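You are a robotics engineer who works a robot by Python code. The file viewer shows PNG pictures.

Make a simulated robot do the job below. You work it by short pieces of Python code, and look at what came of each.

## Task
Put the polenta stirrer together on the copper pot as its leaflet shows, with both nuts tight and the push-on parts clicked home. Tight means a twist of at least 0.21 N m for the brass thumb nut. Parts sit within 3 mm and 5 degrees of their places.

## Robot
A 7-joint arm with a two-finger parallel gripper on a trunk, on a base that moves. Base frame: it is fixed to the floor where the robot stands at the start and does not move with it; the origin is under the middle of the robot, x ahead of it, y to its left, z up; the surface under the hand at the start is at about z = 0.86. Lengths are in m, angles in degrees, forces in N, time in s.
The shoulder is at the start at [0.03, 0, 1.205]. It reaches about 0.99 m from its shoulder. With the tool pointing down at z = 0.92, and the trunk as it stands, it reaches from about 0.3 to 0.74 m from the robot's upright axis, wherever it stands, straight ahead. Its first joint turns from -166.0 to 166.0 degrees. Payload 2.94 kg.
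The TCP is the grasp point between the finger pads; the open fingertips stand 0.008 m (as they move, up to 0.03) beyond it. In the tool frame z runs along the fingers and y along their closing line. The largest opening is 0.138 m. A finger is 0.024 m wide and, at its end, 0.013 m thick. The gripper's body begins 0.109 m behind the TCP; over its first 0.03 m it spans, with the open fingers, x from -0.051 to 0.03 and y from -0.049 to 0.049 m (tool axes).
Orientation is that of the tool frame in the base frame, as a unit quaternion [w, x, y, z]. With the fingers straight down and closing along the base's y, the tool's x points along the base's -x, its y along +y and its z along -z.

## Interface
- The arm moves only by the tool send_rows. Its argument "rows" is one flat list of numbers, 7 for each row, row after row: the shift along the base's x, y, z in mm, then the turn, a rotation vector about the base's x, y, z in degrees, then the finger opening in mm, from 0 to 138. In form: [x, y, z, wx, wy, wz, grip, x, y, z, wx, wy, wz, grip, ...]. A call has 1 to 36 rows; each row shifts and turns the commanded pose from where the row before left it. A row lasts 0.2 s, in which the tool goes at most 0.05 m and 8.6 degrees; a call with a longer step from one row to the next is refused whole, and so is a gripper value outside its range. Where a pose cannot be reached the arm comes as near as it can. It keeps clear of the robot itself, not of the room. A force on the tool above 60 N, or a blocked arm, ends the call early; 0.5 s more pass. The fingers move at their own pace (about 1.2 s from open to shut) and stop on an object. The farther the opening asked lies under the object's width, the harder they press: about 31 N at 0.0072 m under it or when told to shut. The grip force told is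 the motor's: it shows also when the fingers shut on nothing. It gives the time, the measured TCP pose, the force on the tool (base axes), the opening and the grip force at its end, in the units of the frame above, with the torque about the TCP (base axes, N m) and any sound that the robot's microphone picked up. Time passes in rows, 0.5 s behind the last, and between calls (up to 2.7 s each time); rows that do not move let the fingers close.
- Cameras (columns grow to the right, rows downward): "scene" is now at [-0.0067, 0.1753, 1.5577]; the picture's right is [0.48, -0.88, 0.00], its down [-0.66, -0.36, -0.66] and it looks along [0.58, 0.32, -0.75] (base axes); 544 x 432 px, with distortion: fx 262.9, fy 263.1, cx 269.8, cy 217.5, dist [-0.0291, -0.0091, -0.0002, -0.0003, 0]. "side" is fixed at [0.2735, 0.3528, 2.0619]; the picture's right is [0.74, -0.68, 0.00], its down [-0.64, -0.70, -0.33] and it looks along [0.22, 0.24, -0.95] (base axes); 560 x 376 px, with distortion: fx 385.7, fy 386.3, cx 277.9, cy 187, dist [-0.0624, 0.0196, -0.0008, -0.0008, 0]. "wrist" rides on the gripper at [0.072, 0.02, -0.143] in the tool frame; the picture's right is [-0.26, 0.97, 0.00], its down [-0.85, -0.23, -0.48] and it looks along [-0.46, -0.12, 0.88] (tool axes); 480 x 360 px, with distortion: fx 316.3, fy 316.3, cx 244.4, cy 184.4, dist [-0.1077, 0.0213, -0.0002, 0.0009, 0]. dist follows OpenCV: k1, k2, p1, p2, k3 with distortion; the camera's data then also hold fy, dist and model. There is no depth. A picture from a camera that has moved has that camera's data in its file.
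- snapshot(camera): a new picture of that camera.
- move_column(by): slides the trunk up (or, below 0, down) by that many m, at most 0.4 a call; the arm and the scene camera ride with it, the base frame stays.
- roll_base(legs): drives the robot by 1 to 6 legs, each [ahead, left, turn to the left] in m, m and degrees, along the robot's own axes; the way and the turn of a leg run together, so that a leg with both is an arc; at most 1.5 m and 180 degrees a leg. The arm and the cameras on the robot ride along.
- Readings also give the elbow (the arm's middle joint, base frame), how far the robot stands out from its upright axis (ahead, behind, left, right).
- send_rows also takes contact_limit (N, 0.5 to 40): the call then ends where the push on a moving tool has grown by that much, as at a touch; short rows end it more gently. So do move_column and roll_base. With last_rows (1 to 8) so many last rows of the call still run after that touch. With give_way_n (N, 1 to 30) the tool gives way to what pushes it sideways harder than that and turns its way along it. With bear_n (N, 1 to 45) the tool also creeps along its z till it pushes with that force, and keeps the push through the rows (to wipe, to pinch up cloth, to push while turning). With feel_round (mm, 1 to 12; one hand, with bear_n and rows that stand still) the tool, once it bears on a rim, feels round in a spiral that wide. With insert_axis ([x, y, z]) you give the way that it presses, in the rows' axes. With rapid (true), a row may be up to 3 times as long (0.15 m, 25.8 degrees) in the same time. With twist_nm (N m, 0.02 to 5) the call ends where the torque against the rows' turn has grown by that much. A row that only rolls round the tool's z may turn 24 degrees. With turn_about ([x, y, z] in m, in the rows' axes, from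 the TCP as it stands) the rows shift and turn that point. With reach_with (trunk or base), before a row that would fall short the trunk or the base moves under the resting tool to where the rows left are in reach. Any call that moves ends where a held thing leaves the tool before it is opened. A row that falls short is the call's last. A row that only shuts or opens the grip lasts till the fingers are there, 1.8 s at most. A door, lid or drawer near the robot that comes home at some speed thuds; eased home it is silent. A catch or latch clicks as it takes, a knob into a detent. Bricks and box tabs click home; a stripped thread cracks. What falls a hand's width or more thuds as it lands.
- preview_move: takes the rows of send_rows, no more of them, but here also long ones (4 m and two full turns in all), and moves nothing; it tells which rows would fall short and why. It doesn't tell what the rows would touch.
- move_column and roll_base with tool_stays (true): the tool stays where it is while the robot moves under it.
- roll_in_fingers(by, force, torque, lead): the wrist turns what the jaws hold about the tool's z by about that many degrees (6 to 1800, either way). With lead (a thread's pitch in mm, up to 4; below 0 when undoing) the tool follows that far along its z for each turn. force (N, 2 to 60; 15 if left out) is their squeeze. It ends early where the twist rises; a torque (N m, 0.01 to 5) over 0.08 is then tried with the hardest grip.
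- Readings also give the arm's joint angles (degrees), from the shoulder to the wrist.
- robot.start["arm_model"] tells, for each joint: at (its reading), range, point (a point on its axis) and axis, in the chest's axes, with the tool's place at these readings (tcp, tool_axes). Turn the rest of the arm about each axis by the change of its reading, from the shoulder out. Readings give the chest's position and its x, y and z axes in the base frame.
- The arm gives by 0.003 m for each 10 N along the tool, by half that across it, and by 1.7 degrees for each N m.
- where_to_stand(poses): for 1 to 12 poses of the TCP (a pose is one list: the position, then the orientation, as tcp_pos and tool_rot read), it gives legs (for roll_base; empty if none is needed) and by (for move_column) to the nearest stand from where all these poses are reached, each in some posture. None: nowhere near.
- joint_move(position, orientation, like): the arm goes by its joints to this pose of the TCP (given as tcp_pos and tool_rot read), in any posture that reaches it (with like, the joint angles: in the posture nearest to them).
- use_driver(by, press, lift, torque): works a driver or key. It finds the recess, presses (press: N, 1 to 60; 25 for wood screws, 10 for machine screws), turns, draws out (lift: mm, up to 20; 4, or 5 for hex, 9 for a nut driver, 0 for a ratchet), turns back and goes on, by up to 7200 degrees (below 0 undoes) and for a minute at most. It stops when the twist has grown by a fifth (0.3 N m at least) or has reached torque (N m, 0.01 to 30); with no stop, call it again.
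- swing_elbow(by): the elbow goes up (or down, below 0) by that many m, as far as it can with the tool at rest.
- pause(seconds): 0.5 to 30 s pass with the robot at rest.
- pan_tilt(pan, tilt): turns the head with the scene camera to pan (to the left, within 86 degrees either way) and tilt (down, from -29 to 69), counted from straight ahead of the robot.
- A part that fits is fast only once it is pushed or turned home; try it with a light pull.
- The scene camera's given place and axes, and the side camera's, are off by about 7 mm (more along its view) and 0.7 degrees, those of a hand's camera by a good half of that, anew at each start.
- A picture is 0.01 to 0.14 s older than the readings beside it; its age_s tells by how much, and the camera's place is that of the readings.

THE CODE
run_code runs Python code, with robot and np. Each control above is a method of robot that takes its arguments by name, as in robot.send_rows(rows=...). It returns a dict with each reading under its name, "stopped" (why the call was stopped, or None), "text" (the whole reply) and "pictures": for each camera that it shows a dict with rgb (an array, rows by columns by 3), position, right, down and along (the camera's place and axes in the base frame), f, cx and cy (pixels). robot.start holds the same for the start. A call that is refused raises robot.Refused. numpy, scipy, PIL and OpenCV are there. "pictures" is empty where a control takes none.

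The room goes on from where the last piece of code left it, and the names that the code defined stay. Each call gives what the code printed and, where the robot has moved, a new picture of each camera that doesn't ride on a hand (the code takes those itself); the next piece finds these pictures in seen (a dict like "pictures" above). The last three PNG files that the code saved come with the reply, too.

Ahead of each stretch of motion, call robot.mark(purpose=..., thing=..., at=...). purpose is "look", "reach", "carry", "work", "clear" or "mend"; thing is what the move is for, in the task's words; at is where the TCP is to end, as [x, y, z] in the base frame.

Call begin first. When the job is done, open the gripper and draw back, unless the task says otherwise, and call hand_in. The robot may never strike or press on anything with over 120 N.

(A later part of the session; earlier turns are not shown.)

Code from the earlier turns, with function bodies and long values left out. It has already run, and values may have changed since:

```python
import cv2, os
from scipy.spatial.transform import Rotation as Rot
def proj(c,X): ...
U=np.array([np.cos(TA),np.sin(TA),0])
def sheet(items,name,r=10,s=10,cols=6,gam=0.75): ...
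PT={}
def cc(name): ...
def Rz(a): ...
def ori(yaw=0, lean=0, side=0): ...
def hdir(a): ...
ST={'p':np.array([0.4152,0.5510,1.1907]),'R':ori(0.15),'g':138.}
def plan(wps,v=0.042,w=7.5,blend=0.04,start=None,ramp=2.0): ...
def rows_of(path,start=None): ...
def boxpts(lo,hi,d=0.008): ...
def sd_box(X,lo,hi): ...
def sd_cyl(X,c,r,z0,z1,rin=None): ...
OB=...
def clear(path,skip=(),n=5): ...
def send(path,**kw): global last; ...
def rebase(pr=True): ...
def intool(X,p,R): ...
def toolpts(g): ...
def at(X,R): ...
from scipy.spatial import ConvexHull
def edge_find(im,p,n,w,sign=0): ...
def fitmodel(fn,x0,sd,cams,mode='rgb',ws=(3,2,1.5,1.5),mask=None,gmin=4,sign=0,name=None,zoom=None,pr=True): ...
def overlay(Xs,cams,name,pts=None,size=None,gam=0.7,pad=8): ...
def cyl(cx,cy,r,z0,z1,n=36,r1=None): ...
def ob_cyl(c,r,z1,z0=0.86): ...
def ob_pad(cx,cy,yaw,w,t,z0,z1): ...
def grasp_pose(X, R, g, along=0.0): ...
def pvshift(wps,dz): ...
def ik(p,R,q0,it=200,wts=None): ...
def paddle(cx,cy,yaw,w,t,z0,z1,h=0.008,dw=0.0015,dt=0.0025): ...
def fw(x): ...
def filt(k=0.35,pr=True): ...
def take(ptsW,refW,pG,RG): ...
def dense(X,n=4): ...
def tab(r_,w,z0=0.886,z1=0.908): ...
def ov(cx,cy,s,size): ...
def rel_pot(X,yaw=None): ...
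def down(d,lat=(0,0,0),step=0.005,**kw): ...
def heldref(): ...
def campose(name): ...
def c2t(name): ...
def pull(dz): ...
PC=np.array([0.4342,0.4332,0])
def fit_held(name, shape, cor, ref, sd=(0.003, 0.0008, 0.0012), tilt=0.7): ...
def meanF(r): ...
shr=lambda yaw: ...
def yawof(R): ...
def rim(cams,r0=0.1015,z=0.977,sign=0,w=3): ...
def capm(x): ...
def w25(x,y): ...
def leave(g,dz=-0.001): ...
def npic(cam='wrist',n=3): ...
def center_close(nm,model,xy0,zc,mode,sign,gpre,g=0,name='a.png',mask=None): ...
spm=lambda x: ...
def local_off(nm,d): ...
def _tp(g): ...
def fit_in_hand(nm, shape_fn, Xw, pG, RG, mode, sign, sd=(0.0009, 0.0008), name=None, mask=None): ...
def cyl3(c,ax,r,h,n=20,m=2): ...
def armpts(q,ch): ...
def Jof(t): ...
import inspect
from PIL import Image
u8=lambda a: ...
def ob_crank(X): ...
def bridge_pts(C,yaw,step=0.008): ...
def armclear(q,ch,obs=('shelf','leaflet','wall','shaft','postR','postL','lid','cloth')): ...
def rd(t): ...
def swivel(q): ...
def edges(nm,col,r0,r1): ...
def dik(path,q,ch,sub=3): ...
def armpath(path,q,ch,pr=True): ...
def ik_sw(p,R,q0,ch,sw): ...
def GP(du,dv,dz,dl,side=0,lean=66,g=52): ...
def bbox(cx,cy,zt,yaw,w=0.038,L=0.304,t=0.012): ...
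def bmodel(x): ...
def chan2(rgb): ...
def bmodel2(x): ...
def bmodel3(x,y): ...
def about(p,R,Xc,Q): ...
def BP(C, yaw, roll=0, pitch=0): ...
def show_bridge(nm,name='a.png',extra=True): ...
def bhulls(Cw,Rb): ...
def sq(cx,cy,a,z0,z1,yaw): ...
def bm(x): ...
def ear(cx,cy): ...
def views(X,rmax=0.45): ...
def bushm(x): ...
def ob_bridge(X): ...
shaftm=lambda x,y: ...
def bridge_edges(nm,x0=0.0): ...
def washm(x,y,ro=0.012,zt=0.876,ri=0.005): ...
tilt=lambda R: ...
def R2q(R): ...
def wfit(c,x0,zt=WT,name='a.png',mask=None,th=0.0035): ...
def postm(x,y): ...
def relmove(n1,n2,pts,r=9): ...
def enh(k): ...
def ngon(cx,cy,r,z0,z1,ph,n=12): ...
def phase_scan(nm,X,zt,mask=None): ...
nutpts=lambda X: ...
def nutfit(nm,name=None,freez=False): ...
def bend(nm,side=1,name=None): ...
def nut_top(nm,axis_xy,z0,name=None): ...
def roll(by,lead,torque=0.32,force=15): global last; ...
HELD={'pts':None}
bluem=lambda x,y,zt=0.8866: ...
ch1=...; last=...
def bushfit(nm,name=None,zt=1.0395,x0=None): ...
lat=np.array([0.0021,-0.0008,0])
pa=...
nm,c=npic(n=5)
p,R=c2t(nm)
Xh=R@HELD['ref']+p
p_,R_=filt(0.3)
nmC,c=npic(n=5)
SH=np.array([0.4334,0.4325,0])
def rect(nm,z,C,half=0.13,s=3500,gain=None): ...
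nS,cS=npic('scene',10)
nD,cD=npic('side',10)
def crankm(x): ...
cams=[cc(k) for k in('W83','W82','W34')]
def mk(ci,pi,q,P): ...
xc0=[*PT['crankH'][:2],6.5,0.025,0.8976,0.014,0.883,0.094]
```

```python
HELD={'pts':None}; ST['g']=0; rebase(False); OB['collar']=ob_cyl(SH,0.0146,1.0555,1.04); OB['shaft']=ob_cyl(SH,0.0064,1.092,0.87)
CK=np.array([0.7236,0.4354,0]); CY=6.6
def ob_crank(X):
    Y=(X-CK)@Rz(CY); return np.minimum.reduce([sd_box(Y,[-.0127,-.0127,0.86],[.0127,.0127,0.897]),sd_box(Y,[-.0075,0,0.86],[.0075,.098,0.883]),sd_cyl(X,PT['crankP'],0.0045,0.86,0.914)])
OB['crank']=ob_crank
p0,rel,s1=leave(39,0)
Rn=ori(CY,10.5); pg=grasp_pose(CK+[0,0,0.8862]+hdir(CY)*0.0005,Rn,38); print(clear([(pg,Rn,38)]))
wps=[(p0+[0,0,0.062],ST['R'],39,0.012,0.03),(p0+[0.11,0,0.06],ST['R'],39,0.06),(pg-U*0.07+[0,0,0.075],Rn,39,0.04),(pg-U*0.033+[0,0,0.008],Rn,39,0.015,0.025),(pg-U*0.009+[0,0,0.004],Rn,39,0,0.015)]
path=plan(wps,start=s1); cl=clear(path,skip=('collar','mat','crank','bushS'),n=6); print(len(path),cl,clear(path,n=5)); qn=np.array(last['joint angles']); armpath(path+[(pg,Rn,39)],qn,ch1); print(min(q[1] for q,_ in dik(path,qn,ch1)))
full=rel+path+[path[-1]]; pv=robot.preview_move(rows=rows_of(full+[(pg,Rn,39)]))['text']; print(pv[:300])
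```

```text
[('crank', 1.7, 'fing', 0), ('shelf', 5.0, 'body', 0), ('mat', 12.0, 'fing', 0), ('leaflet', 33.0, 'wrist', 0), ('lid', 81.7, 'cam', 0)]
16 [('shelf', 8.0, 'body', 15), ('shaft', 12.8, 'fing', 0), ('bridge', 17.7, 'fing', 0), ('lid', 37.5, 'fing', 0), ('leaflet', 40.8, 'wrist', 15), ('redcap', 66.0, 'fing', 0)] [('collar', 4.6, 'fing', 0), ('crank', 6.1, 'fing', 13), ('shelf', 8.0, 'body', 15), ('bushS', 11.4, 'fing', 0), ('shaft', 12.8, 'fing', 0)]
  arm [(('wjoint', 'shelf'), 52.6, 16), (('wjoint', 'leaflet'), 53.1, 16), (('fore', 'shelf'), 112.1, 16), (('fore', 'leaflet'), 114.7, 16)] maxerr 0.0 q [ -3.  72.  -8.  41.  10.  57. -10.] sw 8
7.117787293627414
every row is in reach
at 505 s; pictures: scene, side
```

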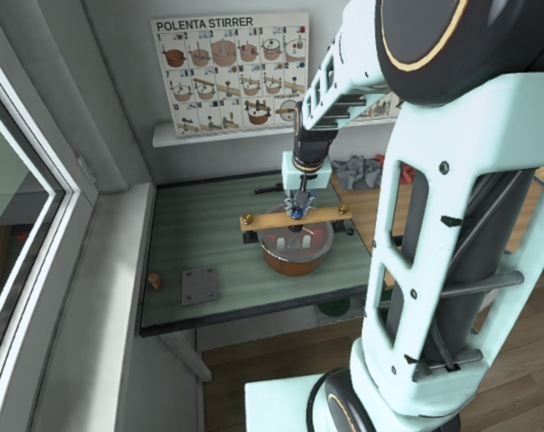

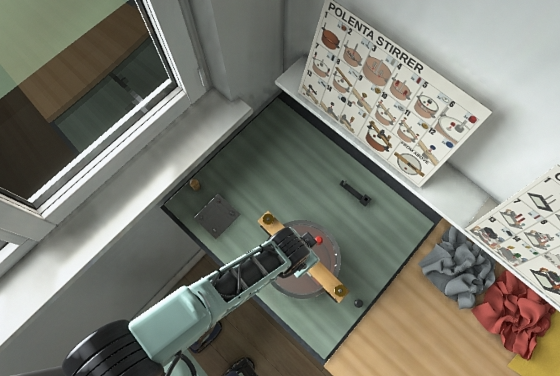

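```python
Rn=ori(CY,13); pg=grasp_pose(CK+[0,0,0.8865]+hdir(CY)*0.0005,Rn,38); print(clear([(pg,Rn,38)]))
wps=[(p0+[0,0,0.062],ST['R'],39,0.012,0.03),(p0+[0.11,0,0.06],ST['R'],39,0.06),(pg-U*0.07+[0,0,0.075],Rn,39,0.04),(pg-U*0.033+[0,0,0.008],Rn,39,0.015,0.025),(pg-U*0.009+[0,0,0.004],Rn,39,0,0.015)]
path=plan(wps,start=s1); cl=clear(path,skip=('collar','mat','crank','bushS'),n=3); print(len(path),cl)
full=rel+path+[path[-1]]; pv=robot.preview_move(rows=rows_of(full+[(pg,Rn,39)]))['text']; print(pv[:300])
def crank_fit(nm,x0,dz=0,name='a.png',held=False):
    c=cc(nm); p,R=c2t(nm); F=toolpts(last['grip_width']*1e3)['fing']; F=F[F[:,2]>-0.06]
    hl=[proj(c,P@R.T+p) for P in(F[F[:,1]>0],F[F[:,1]<0])]; hl=[h[ConvexHull(h).vertices].astype(np.float32) for h in hl]
    fn=lambda x:[P+[0,0,dz] for P in crankm([x[0],x[1],x[2],0.0254,0.896,0.0149,0.883,0.0976])]
    def mk(ci,pi,q,P):
        if not(3<q[0]<476): return False
        o=proj(c,fn(x0)[1-pi]); o=o[ConvexHull(o).vertices].astype(np.float32)
        return all(cv2.pointPolygonTest(h,(float(q[0]),float(q[1])),True)<-3 for h in hl+[o])
    return fitmodel(fn,x0,[.003,.003,2],[c],'gray',sign=1,mask=mk,name=name,zoom=1000,ws=(4,3,2,1.5))
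if cl[0][1]>6 and 'every row is in reach' in pv:
    robot.mark(purpose='clear',thing='blue collar',at=list(p0+[0,0,0.062])); r=send(full[:5])
    if not r['stopped']:
        robot.mark(purpose='reach',thing='crank',at=list(pg)); r=send(full[5:])
        filt(0.3); nm,c=npic(); print(nm); p,R=c2t(nm)
        xn=crank_fit(nm,[*CK[:2],CY]); print((np.r_[xn[:2],0.8865]-(p+R[:,2]*0.03))*1e3,yawof(R))
```

```text
[('crank', 1.6, 'fing', 0), ('shelf', 9.4, 'body', 0), ('mat', 11.8, 'fing', 0), ('leaflet', 42.6, 'wrist', 0), ('lid', 73.8, 'cam', 0)]
16 [('shaft', 12.8, 'fing', 0), ('shelf', 17.3, 'body', 15), ('bridge', 17.7, 'fing', 0)]
every row is in reach
t 506.3 tcp [0.4699, 0.43, 1.1367] err [ 0.7 -3.   0.5] [-0.04  0.64  0.03] F [0.0, -0.4, 1.0] M [-0.01, -0.01, -0.01] w 0.039 0.1 J [-13.1, 13.6, -13.8, 106.8, 3.6, 48.2, 0.3] stop None
    ["joints allow a turn about the tool's z of: [220.0, -180.0]"]
t 509.1 tcp [0.7071, 0.4349, 0.9185] err [-1.3  1.  -1.2] [-0.07  0.7  -0.26] F [0.0, -0.4, -0.3] M [0.01, 0.03, 0.01] w 0.039 0.0 J [-3.1, 67.0, -6.6, 50.6, 9.3, 50.7, -10.7] stop None
    ["joints allow a turn about the tool's z of: [200.0, -180.0]"]
  est [0.7078 0.4343 0.9187] vs cmd [-0.6  0.4 -1. ] [-0.07  0.75 -0.27] cam-tcp [ 1.4 -1.2  0.4]
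W117
fit [0.724, 0.4353, 6.3884] n 168 mad px 0.17
[ 9.2844  0.9061 -3.0054] 6.325674418684837
at 509 s; pictures: scene, side, a.png
```

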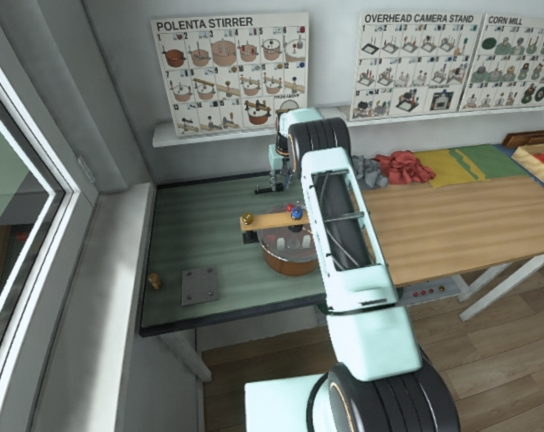

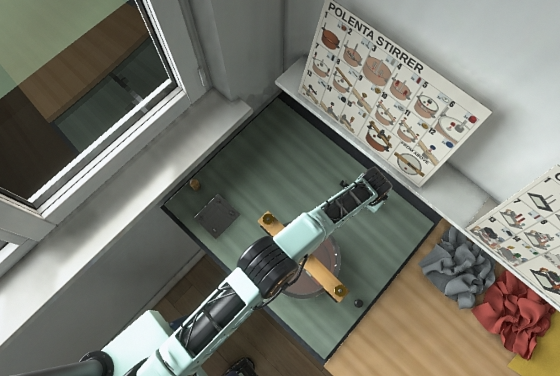

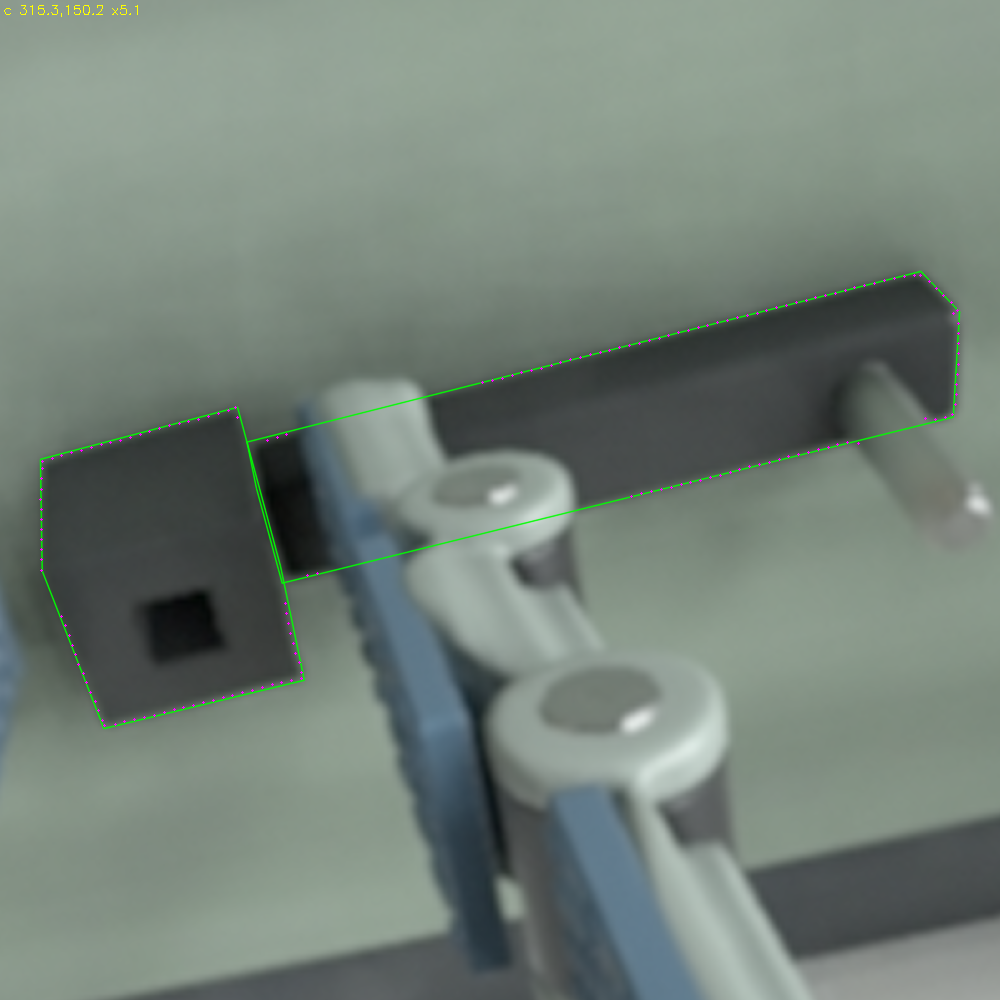

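```python
d=np.r_[xn[:2],0.8865]-(p+R[:,2]*0.03); tip=ST['p']+ST['R'][:,2]*0.03+d; Q=Rot.from_rotvec(np.radians([0.05,-0.45,0.05])).as_matrix(); R1=Q@ST['R']
path=plan([(tip-R1[:,2]*0.03,R1,35)],v=0.004); print(clear(path,n=3))
r=send(path+[path[-1]],contact_limit=4)
if not r['stopped']:
    filt(0.3); nm,c=npic(); xx=crank_fit(nm,xn,name=None); p,R=c2t(nm); off=intool(np.r_[xx[:2],0.896],p,R)[0]; z1=(p+R[:,2]*0.03)[2]; print(off*1e3,z1,yawof(R)); zr=(np.array(r['tcp_pos'])+R[:,2]*0.03)[2]
    q=ST['p']+R[:,1]*off[1]*0.8
    r=send([(q,ST['R'],30),(q,ST['R'],0)]); pG,RG=filt(0.3); nmG,c=npic(n=5); p,R=c2t(nmG)
    o=R@(off*[1,0,1])+p; z2=(p+R[:,2]*0.03)[2]
    zt=np.mean([z1,z2,zr,(np.array(r['tcp_pos'])+R[:,2]*0.03)[2],(ST['p']+ST['R'][:,2]*0.03)[2]]); dz=z2-zt
    xx=crank_fit(nmG,[*o[:2],xx[2]],dz); off2=intool(np.r_[xx[:2],0.896+dz],p,R)[0]; print(nmG,off2*1e3,zt,dz,'yaw',xx[2],yawof(R))
```

```text
[('crank', 2.2, 'fing', 4), ('shelf', 9.8, 'body', 4), ('mat', 12.4, 'fing', 4)]
t 510.4 tcp [0.7177, 0.4345, 0.9147] err [ 0.4 -0.4 -1.7] [-0.21  0.56 -0.12] F [0.0, 0.1, 0.6] M [0.01, 0.02, 0.03] w 0.0346 0.0 J [-3.0, 69.2, -6.6, 46.7, 9.2, 51.9, -10.3] stop None
    ["joints allow a turn about the tool's z of: [200.0, -180.0]"]
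  est [0.7179 0.4343 0.9151] vs cmd [ 0.6 -0.6 -1.3] [-0.23  0.57 -0.2 ] cam-tcp [ 0.4 -0.4  0.8]
fit [0.7235, 0.4344, 6.5336] n 186 mad px 0.15
[-1.0736 -0.1096 20.1899] 0.8861922898168232 6.285437542835375
t 511.4 tcp [0.7181, 0.4345, 0.9146] err [ 0.6 -0.1 -1.4] [-0.23 -0.07 -0.08] F [0.3, 1.1, 0.0] M [0.01, -0.01, -0.01] w 0.0257 30.4 J [-3.1, 68.8, -6.6, 47.6, 9.2, 50.9, -10.4] stop None
    ["joints allow a turn about the tool's z of: [200.0, -180.0]"]
  est [0.7179 0.434  0.9155] vs cmd [ 0.5 -0.7 -0.5] [-0.2  -0.07 -0.11] cam-tcp [-0.3 -1.1  1.7]
fit [0.7233, 0.4337, 6.5675] n 174 mad px 0.1
W119 [-0.9751 -0.1958 20.1016] 0.8861373231345453 0.0009485366245379767 yaw 6.567518541005061 6.360964504381711
at 511 s; pictures: scene, side, a.png
```

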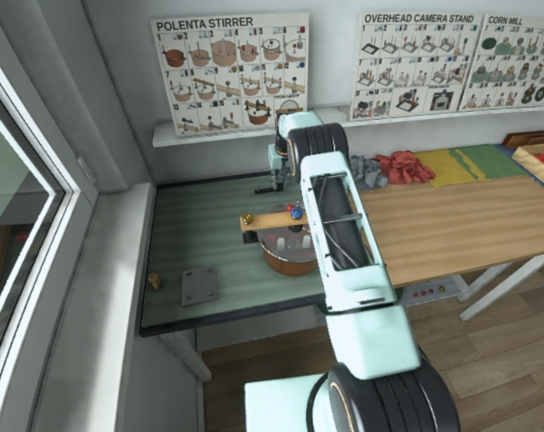

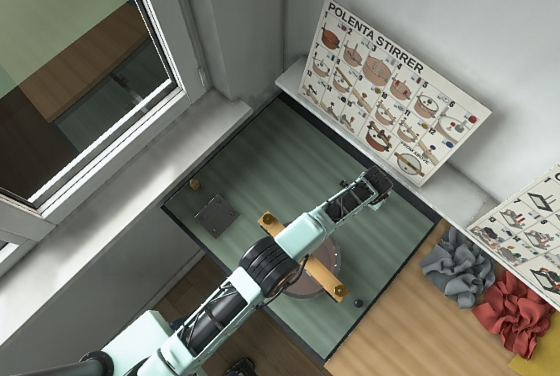

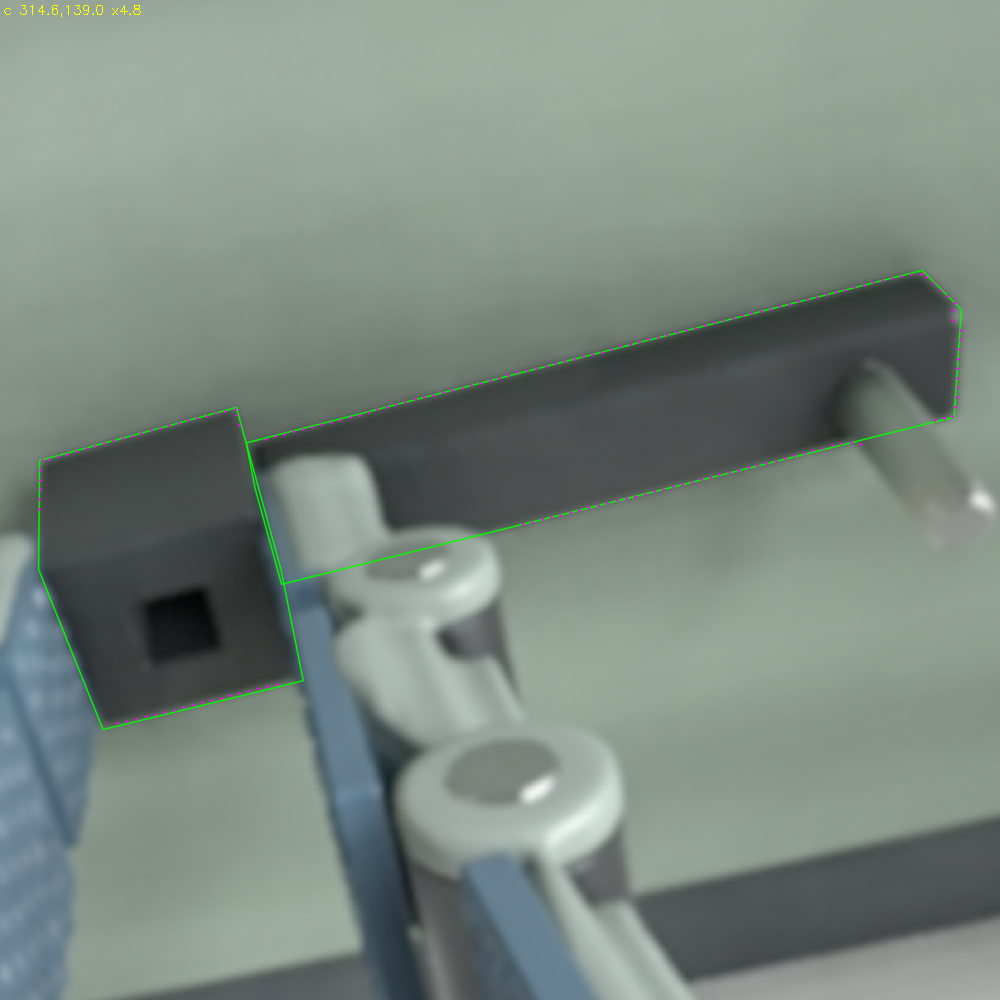

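```python
Xn=np.r_[xx[:2],0.896+dz]
P=np.vstack([boxpts([-.0127,-.0127,-.0235],[.0127,.0127,0],0.005),boxpts([-.0075,0,-.0235],[.0075,.098,-.013],0.005),cyl(0,0.085,0.004,-0.013,0.017,8)])@Rz(xx[2]).T+Xn
take(P,Xn,p,R); HELD['Rb']=R.T@Rz(xx[2]); del OB['crank']
Rav=Rot.from_matrix([R,RG,ST['R']]).mean().as_matrix(); print(np.degrees(Rot.from_matrix(Rav@R.T).as_rotvec()))
R0=ST['R'].copy(); Rp=Rz(1.6-xx[2]+yawof(R)-yawof(Rav))@Rav; Xt=SH+[0,0,1.1195]
wps=[(ST['p']-U*0.005+[0,0,0.003],R0,0,0.004,0.012),(ST['p']-U*0.05+[0,0,0.012],R0,0,0.025,0.03),(at([0.585,0.433,1.09],Rp),Rp,0,0.07),(at(Xt+[0.032,0,0.006],Rp),Rp,0,0,0.035)]
path=plan(wps); cl=clear(path,skip=('mat',),n=4); print(len(path),cl); qn=np.array(last['joint angles']); armpath(path,qn,ch1); print(min(q[1] for q,_ in dik(path+[(at(Xt,Rp),Rp,0)],qn,ch1)))
pv=robot.preview_move(rows=rows_of(path))['text']; print(pv[:300])
def collarfit(nm,name=None):
    c=cc(nm); v=(SH-c['position'])*[1,1,0]; v/=np.linalg.norm(v)
    return fitmodel(lambda x:[cyl(x[0],x[1],0.0144,1.0403,1.0545)],SH[:2],[.002,.002],[c],'blue',sign=-1,ws=(4,2,1.5),name=name,mask=lambda ci,pi,q,P:(P-SH)@v<0.003,gmin=3)
if cl[0][1]>6 and 'every row is in reach' in pv:
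    robot.mark(purpose='carry',thing='crank',at=list(at(SH+[0,0,1.078],Rp)))
    r=send(path+[path[-1]]); p_,R_=filt(0.3); nmA,cA=npic(n=5); p,R=c2t(nmA); print(nmA,R_@HELD['ref']+p_-SH,R@HELD['ref']+p-SH)
    xcA=collarfit(nmA); print((xcA-SH[:2])*1e3)
    overlay([cyl(*xcA,0.0144,1.0403,1.0545),cyl(*SH[:2],0.003,1.0912,1.0912),sq(*SH[:2],0.009,1.056,1.074,1.6)],[cA],'b.png',pad=10,size=1000)
```

```text
[0.0299 0.0123 0.0495]
13 [('shelf', 11.2, 'body', 0), ('shaft', 16.3, 'held', 12), ('leaflet', 44.2, 'wrist', 0), ('collar', 45.9, 'held', 11)]
  arm [(('wjoint', 'shelf'), 62.8, 0), (('wjoint', 'leaflet'), 67.7, 0), (('fore', 'leaflet'), 126.1, 0), (('fore', 'shelf'), 127.3, 0)] maxerr 0.0 q [-11.  10. -12. 110.   3.  47.  -3.] sw 2
5.934281643362532
every row is in reach
t 514.4 tcp [0.4598, 0.4325, 1.1462] err [-0.1 -0.1  1.3] [0.14 0.23 0.1 ] F [-0.2, 0.2, -0.5] M [0.03, -0.01, 0.01] w 0.0257 30.9 J [-12.1, 10.4, -12.7, 109.2, 3.8, 47.8, -4.4] stop None
    ["joints allow a turn about the tool's z of: [220.0, -170.0]"]
  est [0.4597 0.4325 1.1464] vs cmd [-0.2 -0.1  1.6] [0.19 0.24 0.15] cam-tcp [-0.3  0.1  0.5]
W120 [ 0.0317 -0.      1.1271] [0.0315 0.0002 1.1273]
fit [0.4326, 0.4332] n 45 mad px 0.27
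[-0.8174  0.6666]
at 514 s; pictures: scene, side, b.png
```

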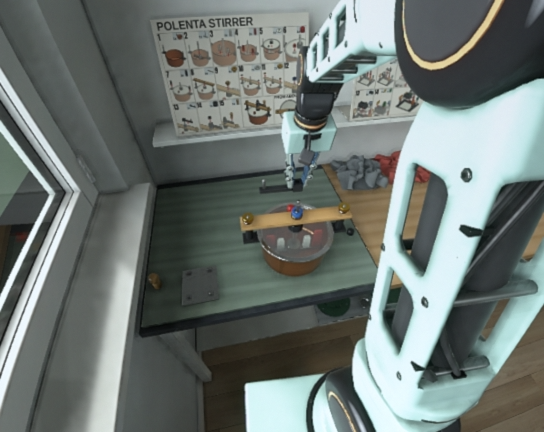

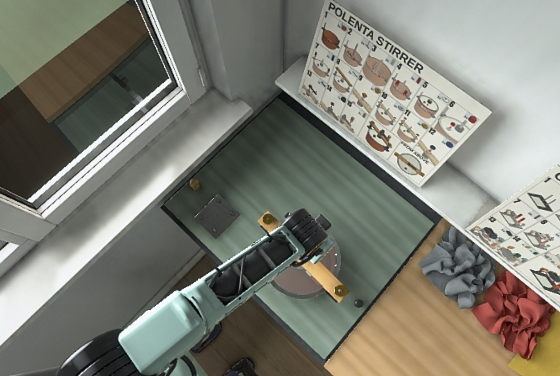

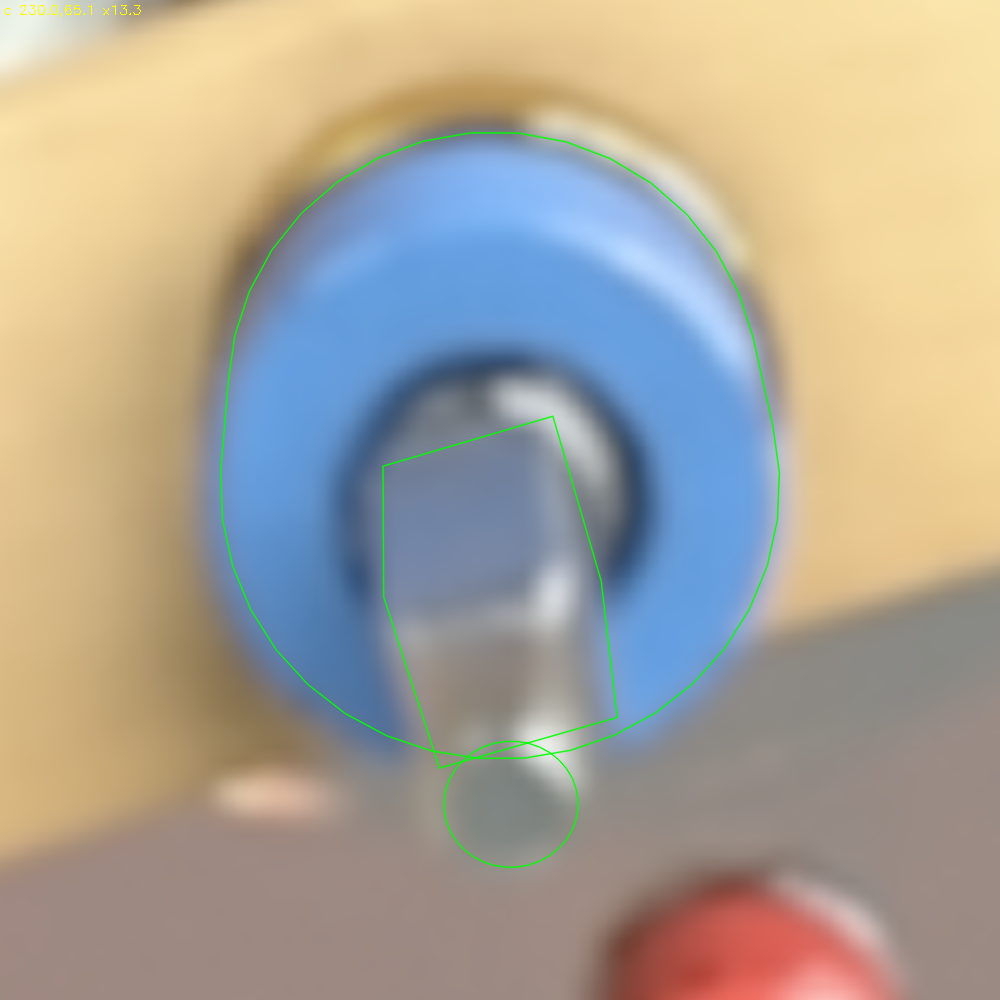

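```python
COFF=np.array([0.0009,-0.0010]); p,R=c2t(nmA); Xh=R@HELD['ref']+p; tgt=xcA+COFF
d=np.r_[tgt-Xh[:2],1.1175-(Xh[2]+(ST['R']@HELD['ref']+ST['p'])[2])/2]; print(d)
path=plan([(ST['p']+d*[0.9,0.9,0.4],ST['R'],0,0.005),(ST['p']+d,ST['R'],0)],v=0.015)
r=send(path+[path[-1]]); p_,R_=filt(0.3); nm,c=npic(n=5); p,R=c2t(nm); Xh=R@HELD['ref']+p; Rb=R@HELD['Rb']
xcB=collarfit(nm); tgt=xcB+COFF; print(nm,'pin minus hub',(tgt-Xh[:2])*1e3,'abs',(SH+[0.0001,-0.0003,0]-(R_@HELD['ref']+p_))*1e3,Xh[2],'yaw',np.degrees(np.arctan2(Rb[1,0],Rb[0,0])),'tilt',np.degrees(Rb[:2,2]))
overlay([cyl(*xcB,0.0144,1.0403,1.0545),sq(*tgt,0.009,1.056,1.074,1.6),sq(*Xh[:2],0.0254,Xh[2]-0.0235,Xh[2],1.6),sq(*Xh[:2],0.0096,Xh[2],Xh[2],1.6)],[c],'a.png',pad=10,size=1000)
```

```text
[-0.0315 -0.0006 -0.0091]
t 515.7 tcp [0.4287, 0.4327, 1.1351] err [ 0.3  0.7 -1.1] [0.08 0.03 0.06] F [-0.4, -0.1, -0.1] M [-0.01, 0.02, 0.01] w 0.0257 30.5 J [-12.6, 6.6, -12.6, 116.0, 2.7, 44.7, -3.5] stop None
    ["joints allow a turn about the tool's z of: [180.0, -170.0]"]
  est [0.4286 0.433  1.1356] vs cmd [ 0.2  1.  -0.6] [0.16 0.07 0.1 ] cam-tcp [-0.3  0.6  1. ]
fit [0.4323, 0.4342] n 44 mad px 0.25
W121 pin minus hub [-0.5863 -0.3657] abs [   -0.5079    -0.7674 -1116.2043] 1.116579526271956 yaw 1.7863497497460847 tilt [ 0.1944 -0.335 ]
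at 516 s; pictures: scene, side, a.png
```

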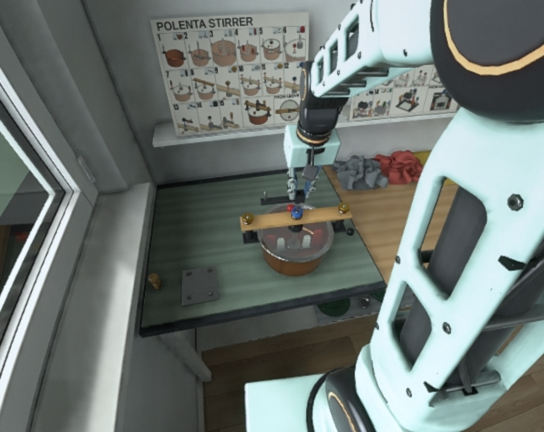

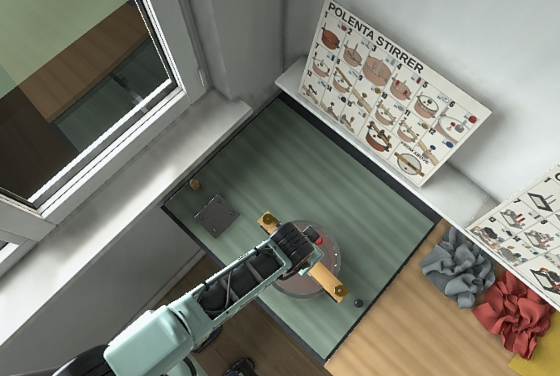

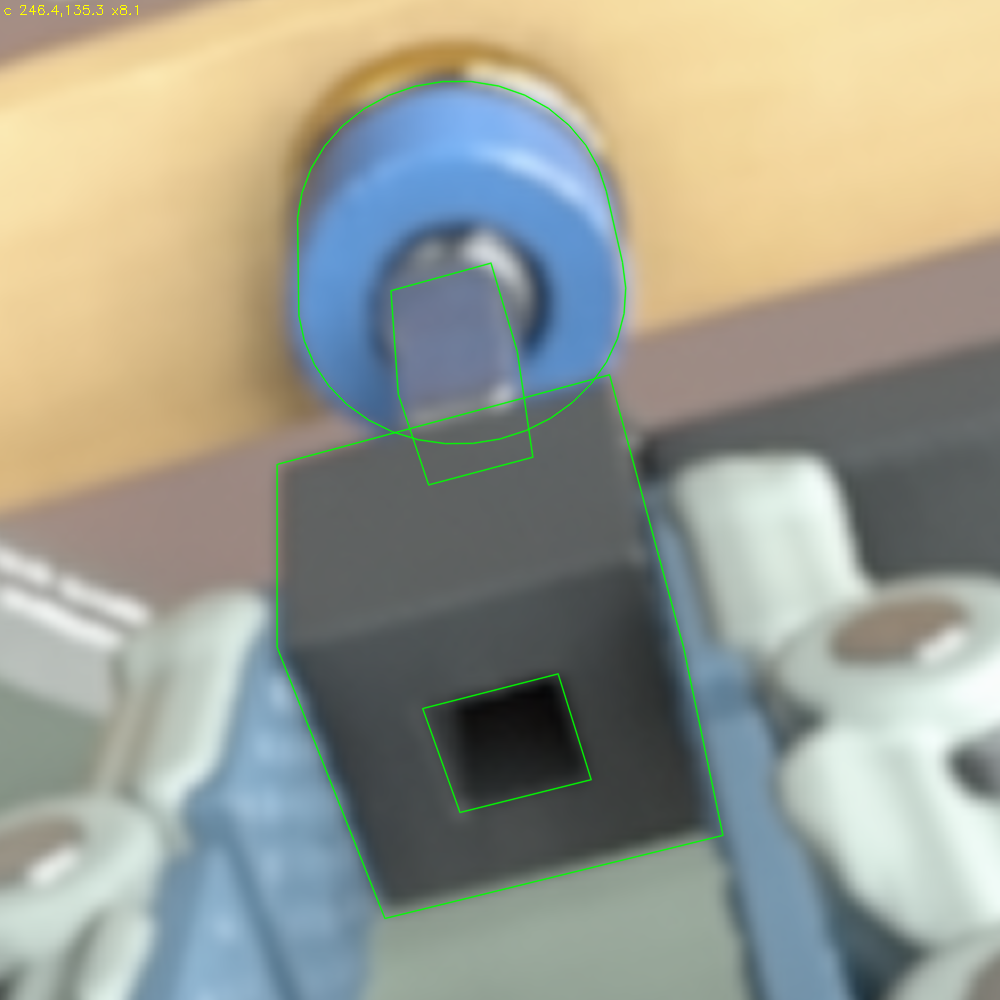

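```python
r=down(0.044,lat=[-0.0005,-0.0006,0],step=0.002,contact_limit=6)
p_,R_=filt(0.3); nm,c=npic(n=5); p,R=c2t(nm); Xh=R@HELD['ref']+p; print(nm,Xh,(R_@HELD['ref']+p_))
overlay([cyl(*Xh[:2],0.003,1.0912,1.0912),sq(*Xh[:2],0.0254,Xh[2]-0.0235,Xh[2],1.6),sq(*Xh[:2],0.0096,Xh[2],Xh[2],1.6)],[c],'a.png',pad=25,size=1000)
```

```text
t 520.6 tcp [0.4286, 0.4319, 1.0969] err [0.7 0.2 4.9] [0.37 0.14 0.06] F [0.0, -0.2, 0.8] M [0.01, 0.02, -0.03] w 0.0257 30.7 J [-11.9, 9.7, -12.3, 119.1, 4.1, 38.5, -4.8] stop stopped in row 22: the force on the tool changed by as much as was asked; the commanded pose now lies on the row's line, as far along as the tool got
    ["joints allow a turn about the tool's z of: [230.0, -170.0]", "stopped in row 22: the force on the tool changed by as much as was asked; the commanded pose now lies on the row's line, as far along as the tool got"]
  est [0.4295 0.4322 1.0979] vs cmd [0.9 0.3 1. ] [-0.07 -0.06  0.  ] cam-tcp [1.8 0.6 1.9]
W122 [0.436  0.4324 1.0796] [0.435  0.4322 1.0785]
at 521 s; pictures: scene, side, a.png
```

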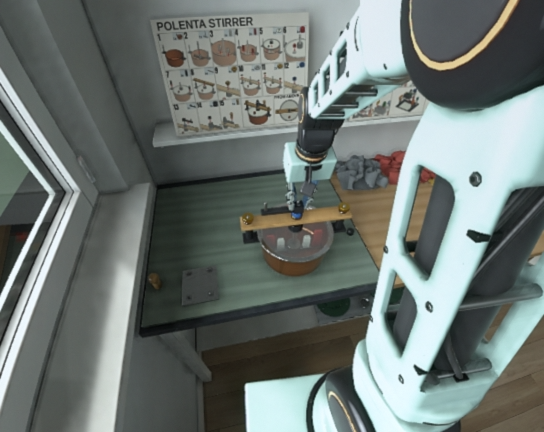

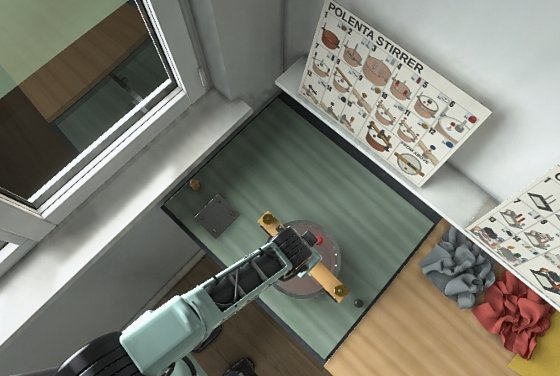

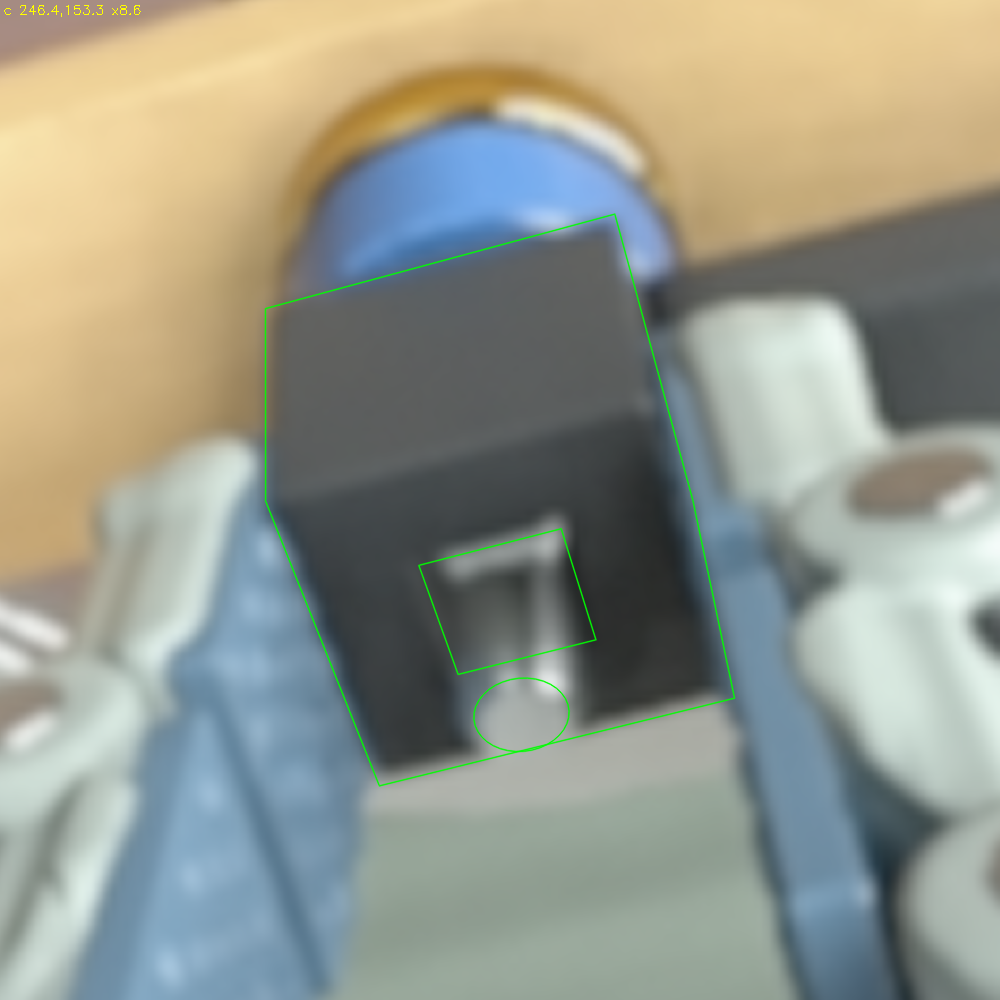

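```python
robot.mark(purpose='work',thing='crank',at=list(ST['p']-[0,0,0.001]))
r=down(0.008,step=0.0015,contact_limit=15)
p_,R_=filt(0.3); print(R_@HELD['ref']+p_)
vs=views(PT['black'],0.42); print(vs)
sheet([(k,cc(k),proj(cc(k),PT['black'])[0]) for k,_,_,_ in vs],'a.png',r=26,s=5,cols=6,gam=0.5)
```

```text
t 522.6 tcp [0.4289, 0.4319, 1.0969] err [ 0.  -0.1  7.7] [-0.21 -0.45  0.09] F [-1.4, 0.0, 3.4] M [0.02, 0.04, 0.01] w 0.0257 30.6 J [-11.9, 9.6, -12.2, 119.4, 4.0, 38.0, -4.7] stop stopped in row 6: the force on the tool changed by as much as was asked; the commanded pose now lies on the row's line, as far along as the tool got
    ["joints allow a turn about the tool's z of: [230.0, -170.0]", "stopped in row 6: the force on the tool changed by as much as was asked; the commanded pose now lies on the row's line, as far along as the tool got"]
  est [0.4284 0.4317 1.097 ] vs cmd [-0.5 -0.2  0.1] [ 0.01  0.03 -0.04] cam-tcp [-1.  -0.4  0.2]
[0.434  0.4317 1.0777]
[('W7', [34.0, 70.0], np.float64(0.397), 42), ('W8', [28.0, 98.0], np.float64(0.372), 38), ('W14', [328.0, 279.0], np.float64(0.406), 31), ('W15', [333.0, 296.0], np.float64(0.397), 28), ('W29', [74.0, 198.0], np.float64(0.379), 49), ('W38', [190.0, 106.0], np.float64(0.404), 66), ('W76', [198.0, 138.0], np.float64(0.387), 68), ('W77', [197.0, 144.0], np.float64(0.379), 67), ('W78', [197.0, 145.0], np.float64(0.373), 67), ('W79', [194.0, 150.0], np.float64(0.356), 66), ('W104', [173.0, 58.0], np.float64(0.349), 77), ('W105', [310.0, 38.0], np.float64(0.341), 79), ('W106', [315.0, 132.0], np.float64(0.359), 68), ('W113', [92.0, 156.0], np.float64(0.419), 50), ('W114', [90.0, 155.0], np.float64(0.419), 49)]
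at 523 s; pictures: scene, side, a.png
```

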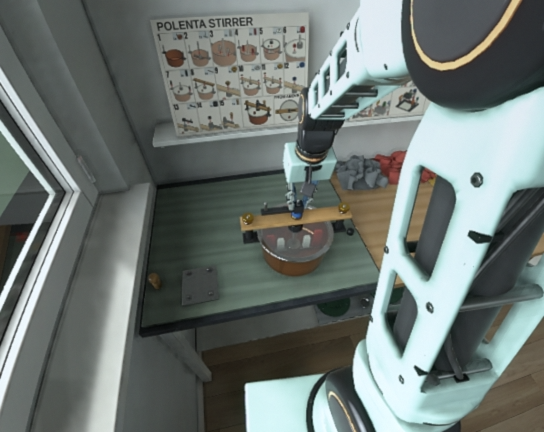

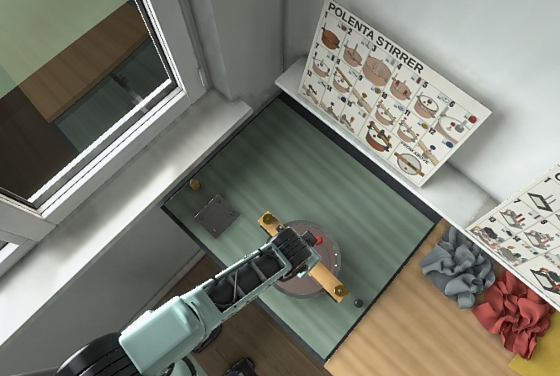

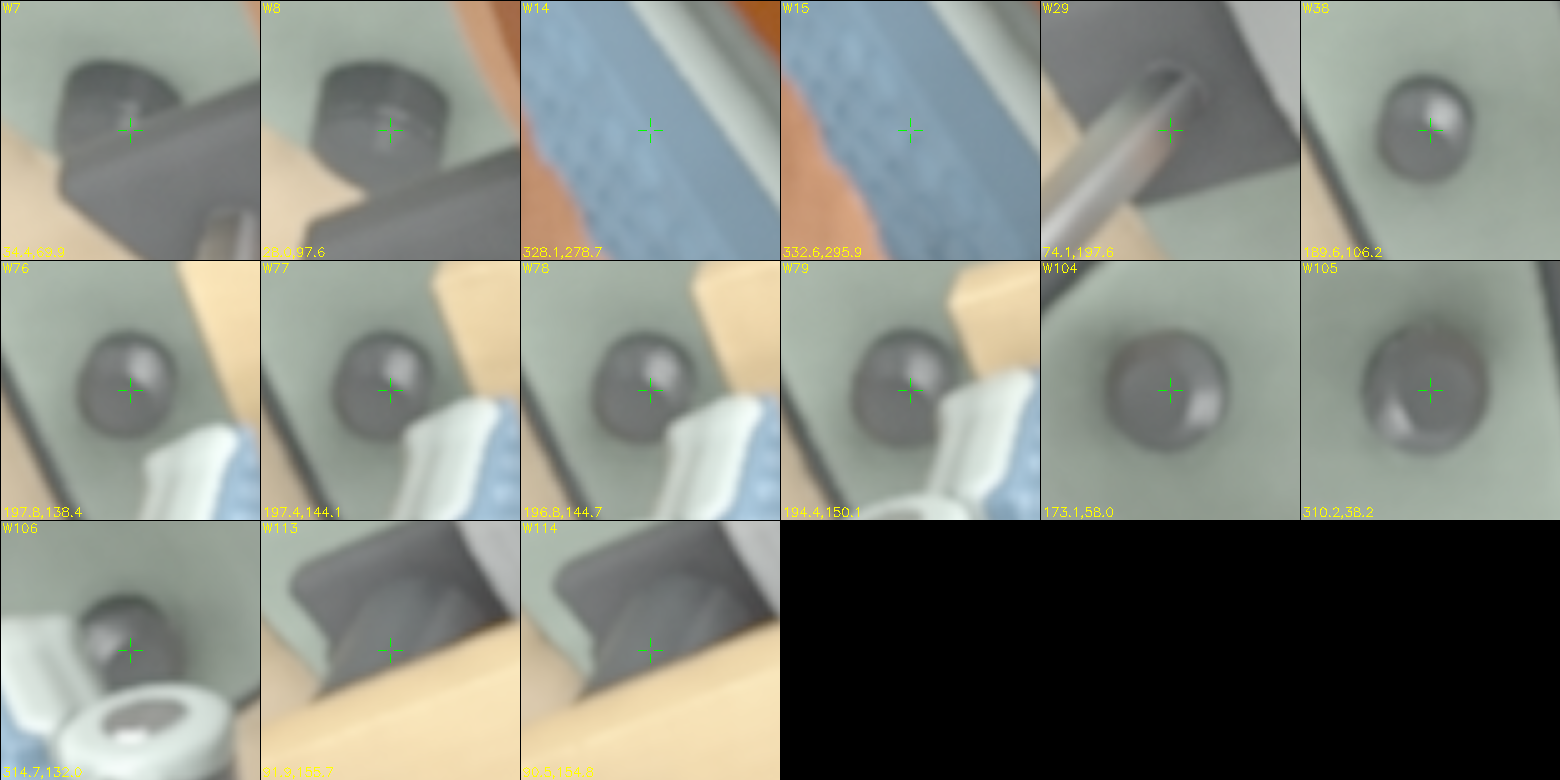

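```python
def capm(x,y,r=0.0128,z1=0.886,zt=0.891,rt=0.008,dz=0): return [np.vstack([cyl(x,y,r,0.8725+dz,z1+dz),cyl(x,y,(r+rt)/2+0.0007,(z1+zt)/2+0.0007+dz,(z1+zt)/2+0.0007+dz)[:36],cyl(x,y,rt,zt+dz,zt+dz)[:36]])]
cams=[cc(k) for k in('W8','W38','W76','W104','W105')]
xk=fitmodel(lambda x:capm(*x),[*PT['black'][:2],0.0128,0.886,0.891,0.008],[.002,.002,.001,.003,.003,.002],cams,'gray',sign=1,name='a.png',mask=lambda ci,pi,q,P:not(ci==0 and q[1]>106))
HELD={'pts':None}; ST['g']=0; rebase(False); CKY=1.7
def ob_crankS(X):
    Y=(X-SH)@Rz(CKY); return np.minimum.reduce([sd_box(Y,[-.0128,-.0128,1.054],[.0128,.0128,1.078]),sd_box(Y,[-.0075,0,1.054],[.0075,.098,1.0655]),sd_cyl(Y,[0,0.085,0],0.0045,1.06,1.096)])
OB['crankS']=ob_crankS; OB['shaft']=ob_cyl(SH,0.0042,1.092,0.87)
BK=np.r_[xk[:2],0]; OB['black']=ob_cyl(BK,xk[2],xk[4])
p0,rel,s1=leave(38,0.0005)
Rn=ori(108,7); pg=grasp_pose(BK+[0,0,0.8762],Rn,38); print(clear([(pg,Rn,38)]))
wps=[(p0+[0,0,0.038],ST['R'],38,0.012,0.03),(p0+[0.03,-0.12,0.04],ori(50,9),38,0.05),(pg+[0.012,-0.022,0.13],Rn,38,0.05),(pg+[0.0,-0.001,0.012],Rn,38,0,0.03)]
path=plan(wps,start=s1,w=8.2); cl=clear(path,skip=('crankS','mat','black','collar'),n=6); print(len(path),cl,clear(path,n=5)); qn=np.array(last['joint angles']); armpath(path+[(pg,Rn,39)],qn,ch1); print(min(q[1] for q,_ in dik(path,qn,ch1)))
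full=rel+path+[path[-1]]; pv=robot.preview_move(rows=rows_of(full+[(pg,Rn,39)]))['text']; print(pv[:300])
```

```text
fit [0.4806, 0.2292, 0.0124, 0.8819, 0.8895, 0.0102] n 178 mad px 0.56
[('mat', 2.7, 'fing', 0), ('black', 6.6, 'fing', 0), ('bridge', 22.3, 'body', 0), ('nutRs', 33.6, 'body', 0), ('washR', 35.9, 'body', 0)]
21 [('nutRs', 9.9, 'fing', 11), ('shaft', 13.1, 'fing', 3), ('postR', 17.1, 'fing', 11), ('bridge', 22.3, 'fing', 12), ('washR', 26.1, 'fing', 11), ('bushS', 32.6, 'fing', 0)] [('crankS', 5.5, 'fing', 0), ('black', 6.3, 'fing', 20), ('nutRs', 9.9, 'fing', 11), ('shaft', 13.1, 'fing', 3), ('mat', 14.7, 'fing', 20)]
  arm [(('wjoint', 'postR'), 122.6, 21), (('fore', 'postR'), 132.3, 21), (('wjoint', 'lid'), 192.0, 21), (('wjoint', 'shaft'), 201.0, 21)] maxerr 0.0 q [  24.   50.   -1.   87.    8.   48. -138.] sw 1
6.85601391478659
every row is in reach
at 523 s; pictures: scene, side, a.png
```

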